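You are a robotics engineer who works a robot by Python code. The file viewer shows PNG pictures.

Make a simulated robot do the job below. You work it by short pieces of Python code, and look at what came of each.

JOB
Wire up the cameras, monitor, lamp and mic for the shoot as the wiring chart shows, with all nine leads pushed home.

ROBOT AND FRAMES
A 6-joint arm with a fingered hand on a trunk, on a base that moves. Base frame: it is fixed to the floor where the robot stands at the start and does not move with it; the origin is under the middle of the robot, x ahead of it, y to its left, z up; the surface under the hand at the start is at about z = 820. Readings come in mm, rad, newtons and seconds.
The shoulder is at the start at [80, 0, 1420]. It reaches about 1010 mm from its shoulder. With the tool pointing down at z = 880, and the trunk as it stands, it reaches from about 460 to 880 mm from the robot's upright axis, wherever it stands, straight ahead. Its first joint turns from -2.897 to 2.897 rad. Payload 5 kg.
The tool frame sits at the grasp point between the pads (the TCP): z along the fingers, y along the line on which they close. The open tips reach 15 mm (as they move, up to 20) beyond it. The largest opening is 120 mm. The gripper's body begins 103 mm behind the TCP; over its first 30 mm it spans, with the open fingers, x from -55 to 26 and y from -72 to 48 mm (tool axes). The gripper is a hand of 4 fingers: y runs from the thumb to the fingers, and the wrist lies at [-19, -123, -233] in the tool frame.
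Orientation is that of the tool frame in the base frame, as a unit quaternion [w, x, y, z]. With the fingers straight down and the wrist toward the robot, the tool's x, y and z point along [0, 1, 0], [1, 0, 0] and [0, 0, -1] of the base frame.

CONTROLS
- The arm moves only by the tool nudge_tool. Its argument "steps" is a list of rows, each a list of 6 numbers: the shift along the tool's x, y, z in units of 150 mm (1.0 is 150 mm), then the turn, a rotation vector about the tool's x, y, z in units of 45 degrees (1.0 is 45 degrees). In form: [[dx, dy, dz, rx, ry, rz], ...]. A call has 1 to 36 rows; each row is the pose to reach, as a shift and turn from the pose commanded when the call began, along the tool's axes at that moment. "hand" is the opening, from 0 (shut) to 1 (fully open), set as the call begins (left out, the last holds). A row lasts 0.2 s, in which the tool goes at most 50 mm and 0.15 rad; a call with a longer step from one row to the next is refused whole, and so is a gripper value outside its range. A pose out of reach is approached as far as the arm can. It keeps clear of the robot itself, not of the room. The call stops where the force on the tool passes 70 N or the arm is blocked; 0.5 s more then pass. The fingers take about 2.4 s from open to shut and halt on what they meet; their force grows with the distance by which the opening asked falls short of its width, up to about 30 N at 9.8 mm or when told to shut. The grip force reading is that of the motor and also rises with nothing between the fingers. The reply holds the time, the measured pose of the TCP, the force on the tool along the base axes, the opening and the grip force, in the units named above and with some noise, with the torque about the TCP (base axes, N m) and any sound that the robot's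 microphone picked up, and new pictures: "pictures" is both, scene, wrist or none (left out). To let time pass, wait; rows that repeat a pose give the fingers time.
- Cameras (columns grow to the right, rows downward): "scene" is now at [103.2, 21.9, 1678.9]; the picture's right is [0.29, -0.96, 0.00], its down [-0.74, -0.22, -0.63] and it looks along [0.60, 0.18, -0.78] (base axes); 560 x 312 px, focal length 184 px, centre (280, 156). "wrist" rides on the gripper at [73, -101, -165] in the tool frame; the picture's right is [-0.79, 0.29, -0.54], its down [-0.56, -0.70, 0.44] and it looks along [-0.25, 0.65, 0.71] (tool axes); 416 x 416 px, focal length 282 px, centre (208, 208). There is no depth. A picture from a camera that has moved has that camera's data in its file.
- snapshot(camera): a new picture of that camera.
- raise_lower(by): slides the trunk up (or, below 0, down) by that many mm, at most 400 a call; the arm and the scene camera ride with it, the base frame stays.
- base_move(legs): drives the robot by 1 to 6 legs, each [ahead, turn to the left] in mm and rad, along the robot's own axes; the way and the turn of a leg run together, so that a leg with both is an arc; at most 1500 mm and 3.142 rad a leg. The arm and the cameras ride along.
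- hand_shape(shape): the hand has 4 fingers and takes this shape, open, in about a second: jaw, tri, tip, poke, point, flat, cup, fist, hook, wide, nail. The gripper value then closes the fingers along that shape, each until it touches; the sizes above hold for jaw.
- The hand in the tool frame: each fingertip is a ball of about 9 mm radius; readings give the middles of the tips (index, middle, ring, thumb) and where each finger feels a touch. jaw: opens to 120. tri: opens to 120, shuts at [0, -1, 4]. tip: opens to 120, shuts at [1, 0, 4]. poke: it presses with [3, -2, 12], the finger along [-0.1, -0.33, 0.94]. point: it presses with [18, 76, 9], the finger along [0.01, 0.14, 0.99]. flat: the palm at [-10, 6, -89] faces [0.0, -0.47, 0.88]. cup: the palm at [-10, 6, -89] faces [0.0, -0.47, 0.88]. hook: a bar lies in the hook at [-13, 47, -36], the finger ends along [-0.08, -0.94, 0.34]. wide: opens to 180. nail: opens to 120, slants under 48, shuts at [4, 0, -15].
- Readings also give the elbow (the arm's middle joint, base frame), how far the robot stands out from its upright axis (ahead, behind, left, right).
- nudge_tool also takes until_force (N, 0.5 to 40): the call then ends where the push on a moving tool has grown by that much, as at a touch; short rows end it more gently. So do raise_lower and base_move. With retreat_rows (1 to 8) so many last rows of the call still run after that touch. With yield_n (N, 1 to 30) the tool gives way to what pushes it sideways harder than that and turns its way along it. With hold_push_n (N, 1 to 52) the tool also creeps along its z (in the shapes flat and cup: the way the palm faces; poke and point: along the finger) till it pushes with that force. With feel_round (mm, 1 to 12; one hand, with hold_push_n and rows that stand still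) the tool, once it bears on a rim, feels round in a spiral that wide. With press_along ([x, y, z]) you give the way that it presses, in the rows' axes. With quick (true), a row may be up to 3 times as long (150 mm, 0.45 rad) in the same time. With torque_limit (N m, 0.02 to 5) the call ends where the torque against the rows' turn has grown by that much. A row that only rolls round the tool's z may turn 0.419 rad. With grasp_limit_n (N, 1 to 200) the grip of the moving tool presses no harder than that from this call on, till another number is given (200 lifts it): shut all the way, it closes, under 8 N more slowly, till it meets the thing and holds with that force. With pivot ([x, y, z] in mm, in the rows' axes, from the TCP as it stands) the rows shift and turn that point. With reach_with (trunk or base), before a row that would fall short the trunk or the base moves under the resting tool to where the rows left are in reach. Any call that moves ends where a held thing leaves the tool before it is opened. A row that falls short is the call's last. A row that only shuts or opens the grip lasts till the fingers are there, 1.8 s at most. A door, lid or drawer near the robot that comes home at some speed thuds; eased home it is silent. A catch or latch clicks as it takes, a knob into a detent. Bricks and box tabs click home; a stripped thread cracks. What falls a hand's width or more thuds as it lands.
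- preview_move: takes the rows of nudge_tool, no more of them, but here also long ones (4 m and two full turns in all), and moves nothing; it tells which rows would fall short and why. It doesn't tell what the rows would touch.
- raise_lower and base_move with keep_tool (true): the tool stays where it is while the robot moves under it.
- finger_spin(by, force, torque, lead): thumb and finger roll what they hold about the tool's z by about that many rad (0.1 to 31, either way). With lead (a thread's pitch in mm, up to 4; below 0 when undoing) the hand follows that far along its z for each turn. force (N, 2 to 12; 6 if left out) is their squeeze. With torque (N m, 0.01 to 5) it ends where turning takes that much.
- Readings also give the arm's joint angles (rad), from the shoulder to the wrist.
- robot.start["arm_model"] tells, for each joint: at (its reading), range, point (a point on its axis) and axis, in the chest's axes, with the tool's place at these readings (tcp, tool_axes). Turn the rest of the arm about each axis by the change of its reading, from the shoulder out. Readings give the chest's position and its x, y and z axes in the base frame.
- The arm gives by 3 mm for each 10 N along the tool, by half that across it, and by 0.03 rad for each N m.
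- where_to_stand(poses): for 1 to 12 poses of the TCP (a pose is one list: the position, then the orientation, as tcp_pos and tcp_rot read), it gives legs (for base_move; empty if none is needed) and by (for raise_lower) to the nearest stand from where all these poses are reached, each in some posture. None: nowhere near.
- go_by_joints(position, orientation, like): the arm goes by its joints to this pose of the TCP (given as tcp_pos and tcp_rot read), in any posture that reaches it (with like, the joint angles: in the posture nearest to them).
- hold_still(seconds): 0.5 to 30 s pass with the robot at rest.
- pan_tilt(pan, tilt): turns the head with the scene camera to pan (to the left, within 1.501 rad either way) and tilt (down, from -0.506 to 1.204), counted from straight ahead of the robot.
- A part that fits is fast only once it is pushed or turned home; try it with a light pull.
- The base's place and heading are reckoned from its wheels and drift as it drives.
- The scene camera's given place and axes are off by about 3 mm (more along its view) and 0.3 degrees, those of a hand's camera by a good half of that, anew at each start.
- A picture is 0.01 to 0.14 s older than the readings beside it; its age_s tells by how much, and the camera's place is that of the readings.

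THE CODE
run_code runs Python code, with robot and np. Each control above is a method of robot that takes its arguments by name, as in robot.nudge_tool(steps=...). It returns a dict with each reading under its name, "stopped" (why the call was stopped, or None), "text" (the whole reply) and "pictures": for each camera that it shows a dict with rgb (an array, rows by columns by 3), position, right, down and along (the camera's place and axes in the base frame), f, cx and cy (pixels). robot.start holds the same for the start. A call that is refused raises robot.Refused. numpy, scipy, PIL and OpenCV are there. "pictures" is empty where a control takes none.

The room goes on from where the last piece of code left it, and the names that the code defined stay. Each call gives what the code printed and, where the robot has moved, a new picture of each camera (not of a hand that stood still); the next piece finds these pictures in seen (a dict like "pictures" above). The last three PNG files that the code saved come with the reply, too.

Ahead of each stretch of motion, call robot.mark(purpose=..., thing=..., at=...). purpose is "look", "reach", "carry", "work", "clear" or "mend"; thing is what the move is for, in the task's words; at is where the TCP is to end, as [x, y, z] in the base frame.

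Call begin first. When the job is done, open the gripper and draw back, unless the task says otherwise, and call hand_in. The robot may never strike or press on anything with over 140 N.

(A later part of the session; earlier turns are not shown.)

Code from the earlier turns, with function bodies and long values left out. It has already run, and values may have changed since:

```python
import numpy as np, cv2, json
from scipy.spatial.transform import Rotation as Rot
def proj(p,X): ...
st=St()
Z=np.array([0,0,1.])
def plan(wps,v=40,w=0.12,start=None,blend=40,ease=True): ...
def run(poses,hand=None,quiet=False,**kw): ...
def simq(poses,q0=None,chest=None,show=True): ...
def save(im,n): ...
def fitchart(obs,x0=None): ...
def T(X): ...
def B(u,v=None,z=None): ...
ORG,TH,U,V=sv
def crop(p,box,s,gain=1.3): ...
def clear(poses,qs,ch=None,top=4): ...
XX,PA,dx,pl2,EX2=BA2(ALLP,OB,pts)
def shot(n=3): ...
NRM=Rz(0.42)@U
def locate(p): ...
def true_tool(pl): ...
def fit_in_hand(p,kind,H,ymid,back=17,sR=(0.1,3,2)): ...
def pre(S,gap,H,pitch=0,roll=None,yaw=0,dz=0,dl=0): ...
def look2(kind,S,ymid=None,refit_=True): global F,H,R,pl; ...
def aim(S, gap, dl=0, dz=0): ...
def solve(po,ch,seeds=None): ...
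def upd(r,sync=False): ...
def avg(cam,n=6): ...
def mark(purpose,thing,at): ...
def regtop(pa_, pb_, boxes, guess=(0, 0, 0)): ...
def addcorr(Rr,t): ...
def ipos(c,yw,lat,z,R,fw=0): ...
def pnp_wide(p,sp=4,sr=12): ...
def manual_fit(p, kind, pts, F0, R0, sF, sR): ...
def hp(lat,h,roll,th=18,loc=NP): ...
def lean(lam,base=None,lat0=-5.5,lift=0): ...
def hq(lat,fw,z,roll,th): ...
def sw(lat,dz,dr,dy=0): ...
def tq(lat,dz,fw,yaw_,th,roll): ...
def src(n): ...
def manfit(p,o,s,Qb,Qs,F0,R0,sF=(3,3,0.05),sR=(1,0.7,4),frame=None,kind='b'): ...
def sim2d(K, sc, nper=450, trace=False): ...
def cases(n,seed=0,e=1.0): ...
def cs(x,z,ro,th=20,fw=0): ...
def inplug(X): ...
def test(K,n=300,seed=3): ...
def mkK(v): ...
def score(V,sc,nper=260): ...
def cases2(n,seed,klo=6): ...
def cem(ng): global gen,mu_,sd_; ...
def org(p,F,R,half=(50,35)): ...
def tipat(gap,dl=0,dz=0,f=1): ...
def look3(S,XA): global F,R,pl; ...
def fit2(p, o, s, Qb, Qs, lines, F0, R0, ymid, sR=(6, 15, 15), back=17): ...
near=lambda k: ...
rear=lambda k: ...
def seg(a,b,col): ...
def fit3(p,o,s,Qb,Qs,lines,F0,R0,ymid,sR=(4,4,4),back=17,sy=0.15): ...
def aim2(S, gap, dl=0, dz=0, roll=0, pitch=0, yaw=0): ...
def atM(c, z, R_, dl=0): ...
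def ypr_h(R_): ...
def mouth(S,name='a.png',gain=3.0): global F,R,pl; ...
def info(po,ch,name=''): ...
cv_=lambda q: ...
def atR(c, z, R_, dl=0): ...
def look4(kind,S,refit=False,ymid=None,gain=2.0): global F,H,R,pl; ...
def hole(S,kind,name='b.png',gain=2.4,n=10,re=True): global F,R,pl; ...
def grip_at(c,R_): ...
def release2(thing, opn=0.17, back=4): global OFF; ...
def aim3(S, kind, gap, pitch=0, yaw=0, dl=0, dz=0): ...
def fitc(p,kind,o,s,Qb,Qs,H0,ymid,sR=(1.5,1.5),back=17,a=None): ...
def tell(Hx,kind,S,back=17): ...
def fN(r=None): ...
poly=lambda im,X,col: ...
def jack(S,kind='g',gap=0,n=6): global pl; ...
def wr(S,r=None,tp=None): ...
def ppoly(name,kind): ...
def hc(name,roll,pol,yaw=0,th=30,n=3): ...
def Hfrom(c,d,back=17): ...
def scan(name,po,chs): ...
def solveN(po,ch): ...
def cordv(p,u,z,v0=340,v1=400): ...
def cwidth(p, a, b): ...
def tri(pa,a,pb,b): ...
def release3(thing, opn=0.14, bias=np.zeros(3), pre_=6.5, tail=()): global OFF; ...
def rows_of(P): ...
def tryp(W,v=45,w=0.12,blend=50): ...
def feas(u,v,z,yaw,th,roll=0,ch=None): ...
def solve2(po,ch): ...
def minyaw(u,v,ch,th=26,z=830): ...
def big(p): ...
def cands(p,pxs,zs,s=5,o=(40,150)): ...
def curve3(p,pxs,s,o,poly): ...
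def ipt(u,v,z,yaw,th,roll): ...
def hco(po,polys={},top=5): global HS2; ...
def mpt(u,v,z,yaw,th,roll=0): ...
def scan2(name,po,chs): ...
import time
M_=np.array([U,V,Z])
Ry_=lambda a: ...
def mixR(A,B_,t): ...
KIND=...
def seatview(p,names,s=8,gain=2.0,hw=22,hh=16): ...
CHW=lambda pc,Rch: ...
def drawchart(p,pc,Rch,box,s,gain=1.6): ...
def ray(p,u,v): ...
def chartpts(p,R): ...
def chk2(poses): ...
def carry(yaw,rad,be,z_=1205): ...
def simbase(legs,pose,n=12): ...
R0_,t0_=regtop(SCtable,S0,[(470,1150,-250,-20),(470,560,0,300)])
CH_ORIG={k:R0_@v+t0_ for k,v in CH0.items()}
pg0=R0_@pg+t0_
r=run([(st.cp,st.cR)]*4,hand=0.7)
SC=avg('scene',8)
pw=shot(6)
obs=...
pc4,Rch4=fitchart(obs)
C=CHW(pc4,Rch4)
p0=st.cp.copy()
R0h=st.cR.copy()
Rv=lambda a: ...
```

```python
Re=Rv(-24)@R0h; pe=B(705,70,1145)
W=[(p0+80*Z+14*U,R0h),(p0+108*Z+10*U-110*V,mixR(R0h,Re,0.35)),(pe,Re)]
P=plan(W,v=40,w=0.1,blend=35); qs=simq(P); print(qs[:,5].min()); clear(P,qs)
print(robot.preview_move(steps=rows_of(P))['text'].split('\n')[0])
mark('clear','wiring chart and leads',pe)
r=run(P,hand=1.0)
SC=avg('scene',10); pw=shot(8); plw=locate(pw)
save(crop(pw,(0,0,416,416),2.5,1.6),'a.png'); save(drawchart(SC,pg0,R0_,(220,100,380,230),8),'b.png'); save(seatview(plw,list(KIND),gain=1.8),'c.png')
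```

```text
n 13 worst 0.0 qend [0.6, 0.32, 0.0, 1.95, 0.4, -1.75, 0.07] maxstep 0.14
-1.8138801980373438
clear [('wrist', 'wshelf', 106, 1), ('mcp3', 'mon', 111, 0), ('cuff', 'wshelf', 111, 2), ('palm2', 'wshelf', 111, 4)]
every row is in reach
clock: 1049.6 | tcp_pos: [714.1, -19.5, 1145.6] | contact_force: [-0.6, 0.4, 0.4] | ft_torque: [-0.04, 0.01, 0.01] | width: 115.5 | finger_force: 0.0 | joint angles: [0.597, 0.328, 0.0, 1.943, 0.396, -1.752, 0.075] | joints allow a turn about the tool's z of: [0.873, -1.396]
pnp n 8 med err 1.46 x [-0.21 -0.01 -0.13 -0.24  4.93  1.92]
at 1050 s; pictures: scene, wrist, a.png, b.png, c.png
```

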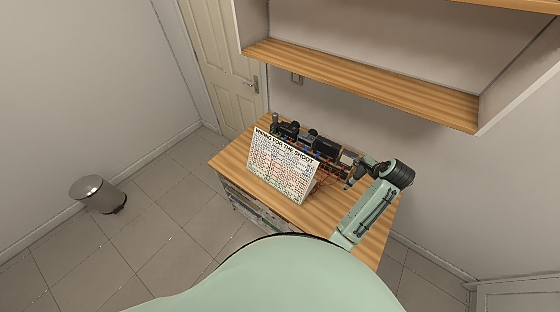

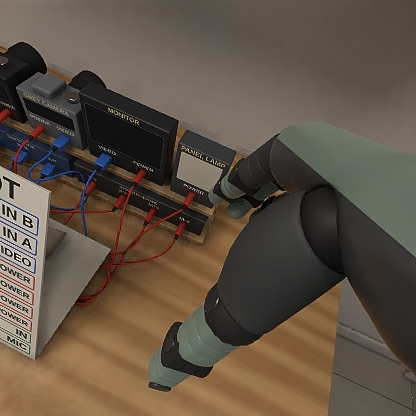

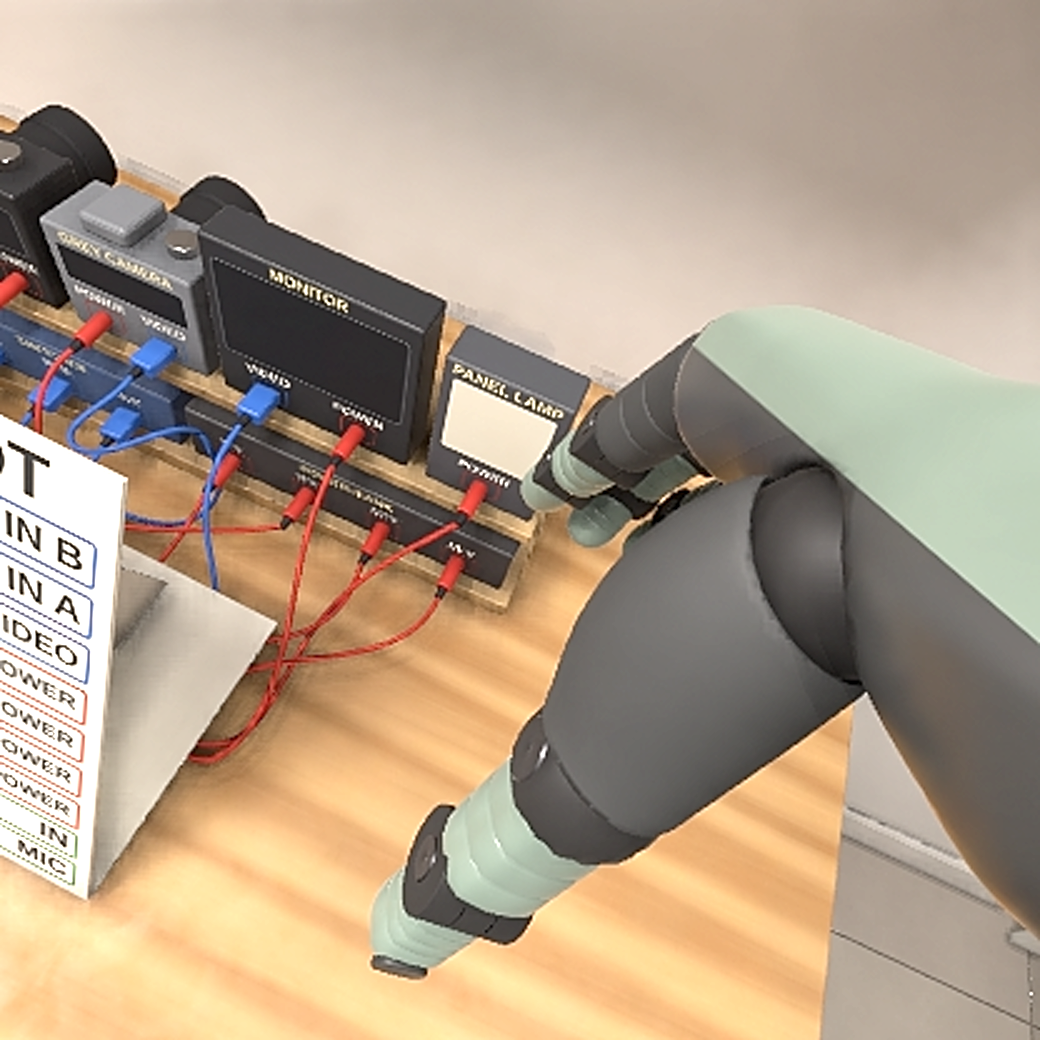

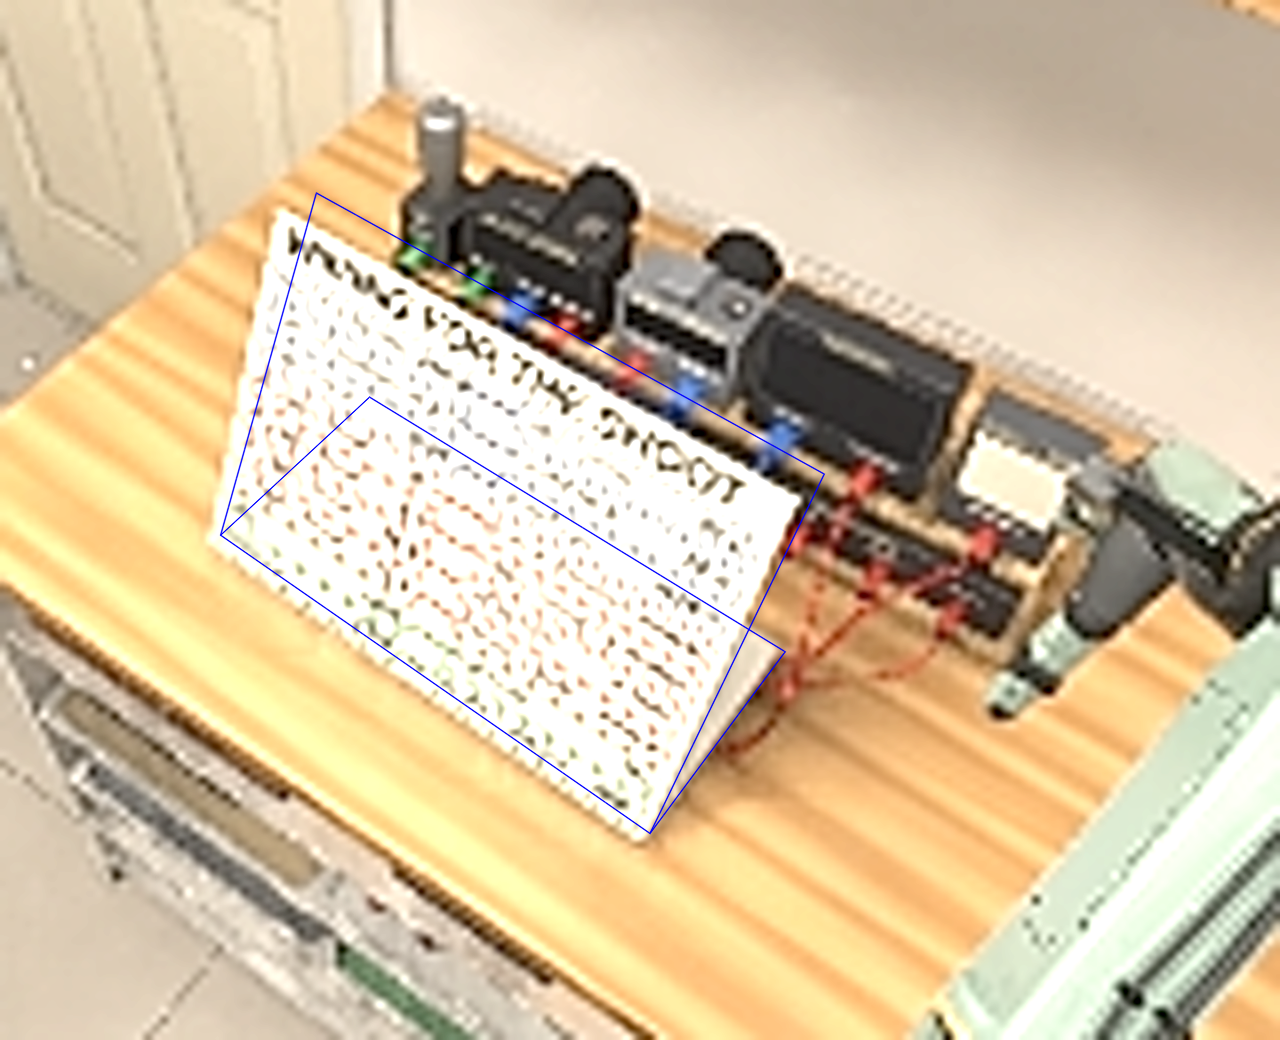

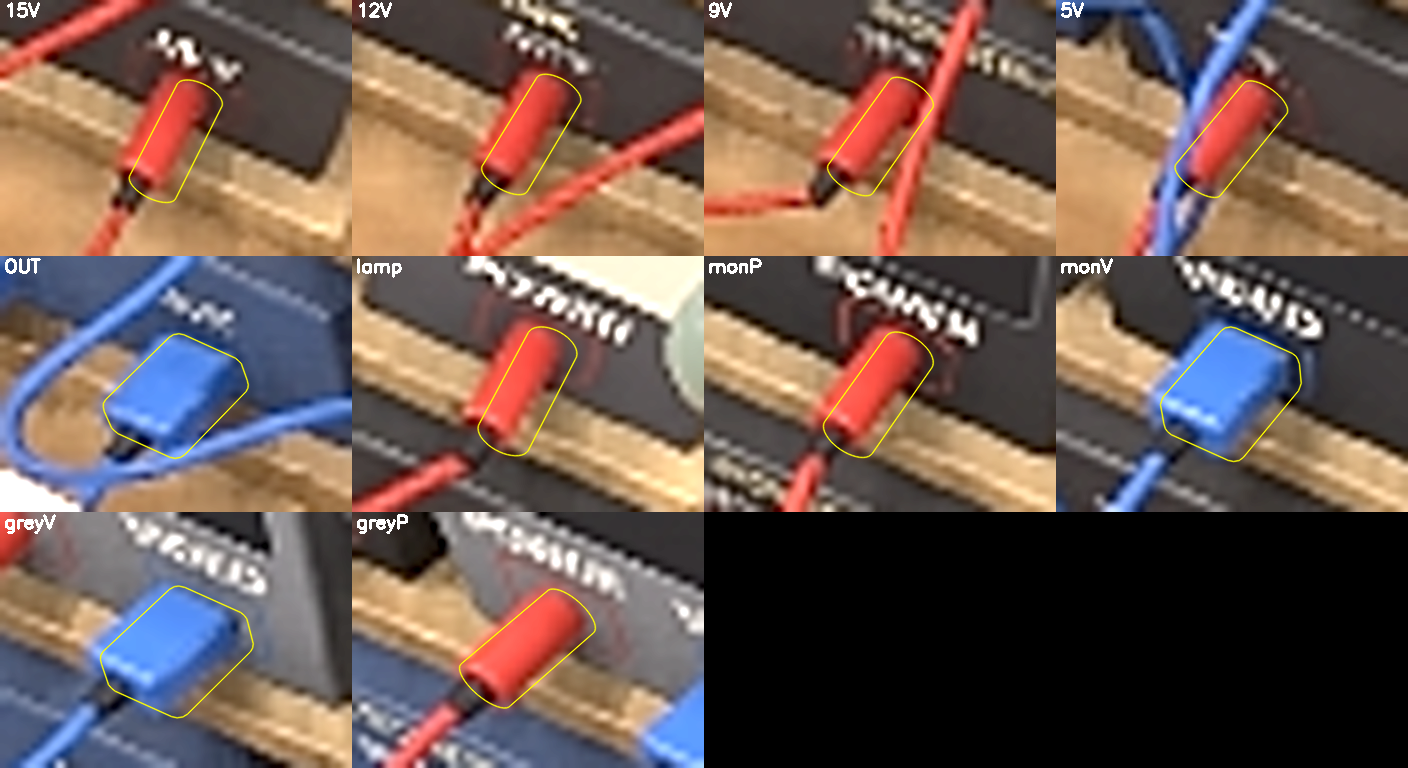

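```python
time.sleep(3)
pw2=shot(8)
a=cv2.cvtColor(np.ascontiguousarray(pw['rgb']).astype(np.uint8),cv2.COLOR_RGB2GRAY).astype(np.float32); b=cv2.cvtColor(np.ascontiguousarray(pw2['rgb']).astype(np.uint8),cv2.COLOR_RGB2GRAY).astype(np.float32)
for nm,(y0,y1,x0,x1) in dict(chart=(165,360,0,60),rack=(80,240,60,200)).items():
    w=cv2.createHanningWindow((x1-x0,y1-y0),cv2.CV_32F); print(nm,np.round(cv2.phaseCorrelate(a[y0:y1,x0:x1].copy(),b[y0:y1,x0:x1].copy(),w)[0],2))
save(crop(pw2,(0,90,230,370),4.5,1.7),'a.png')
```

```text
chart [0. 0.]
rack [-0.  0.]
at 1050 s; pictures: a.png
```

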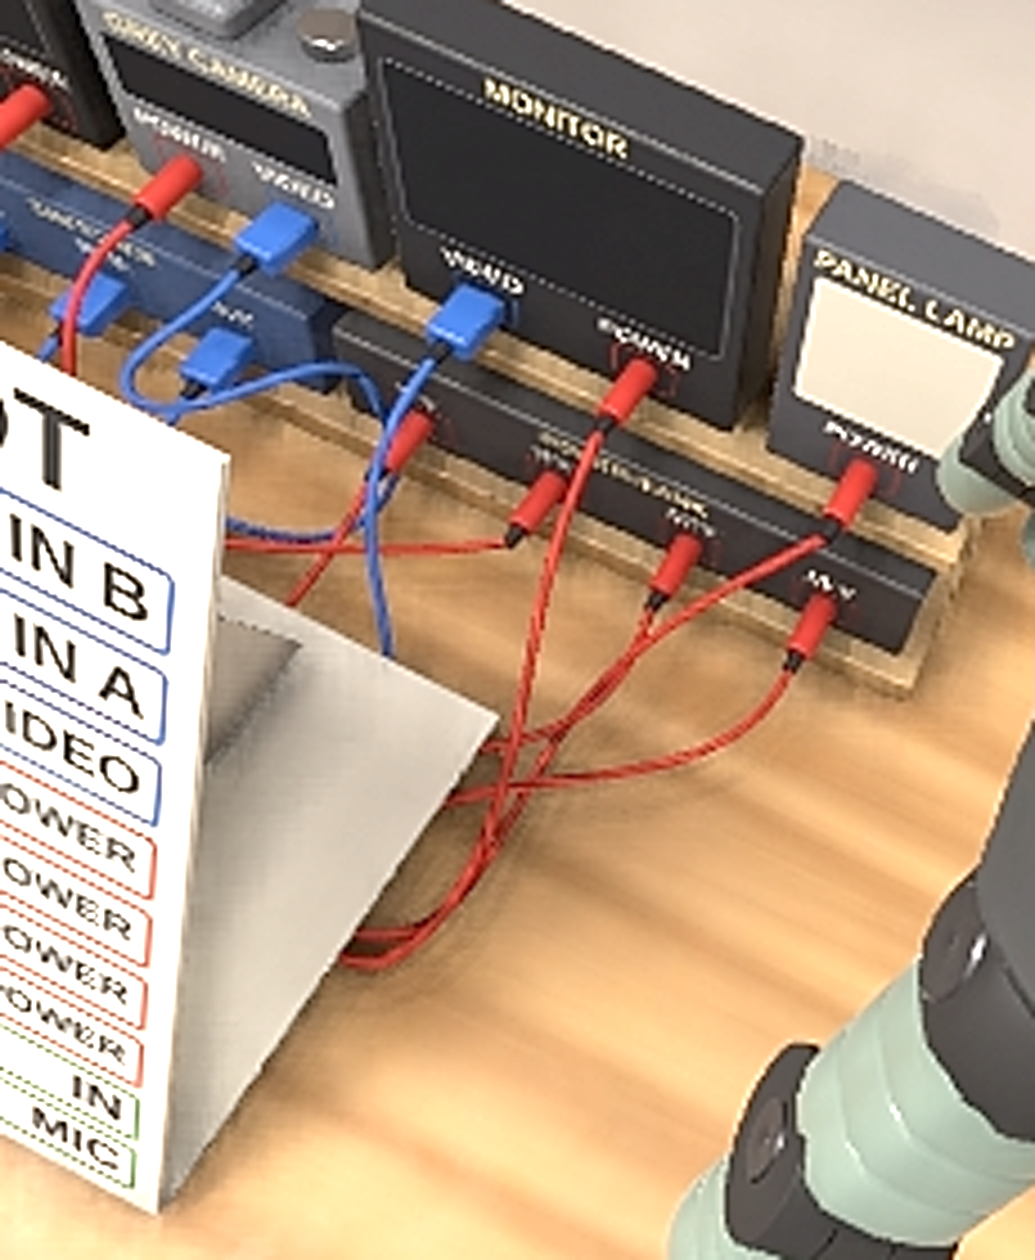

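Request:
hand_in()

```text
Handed in.
```

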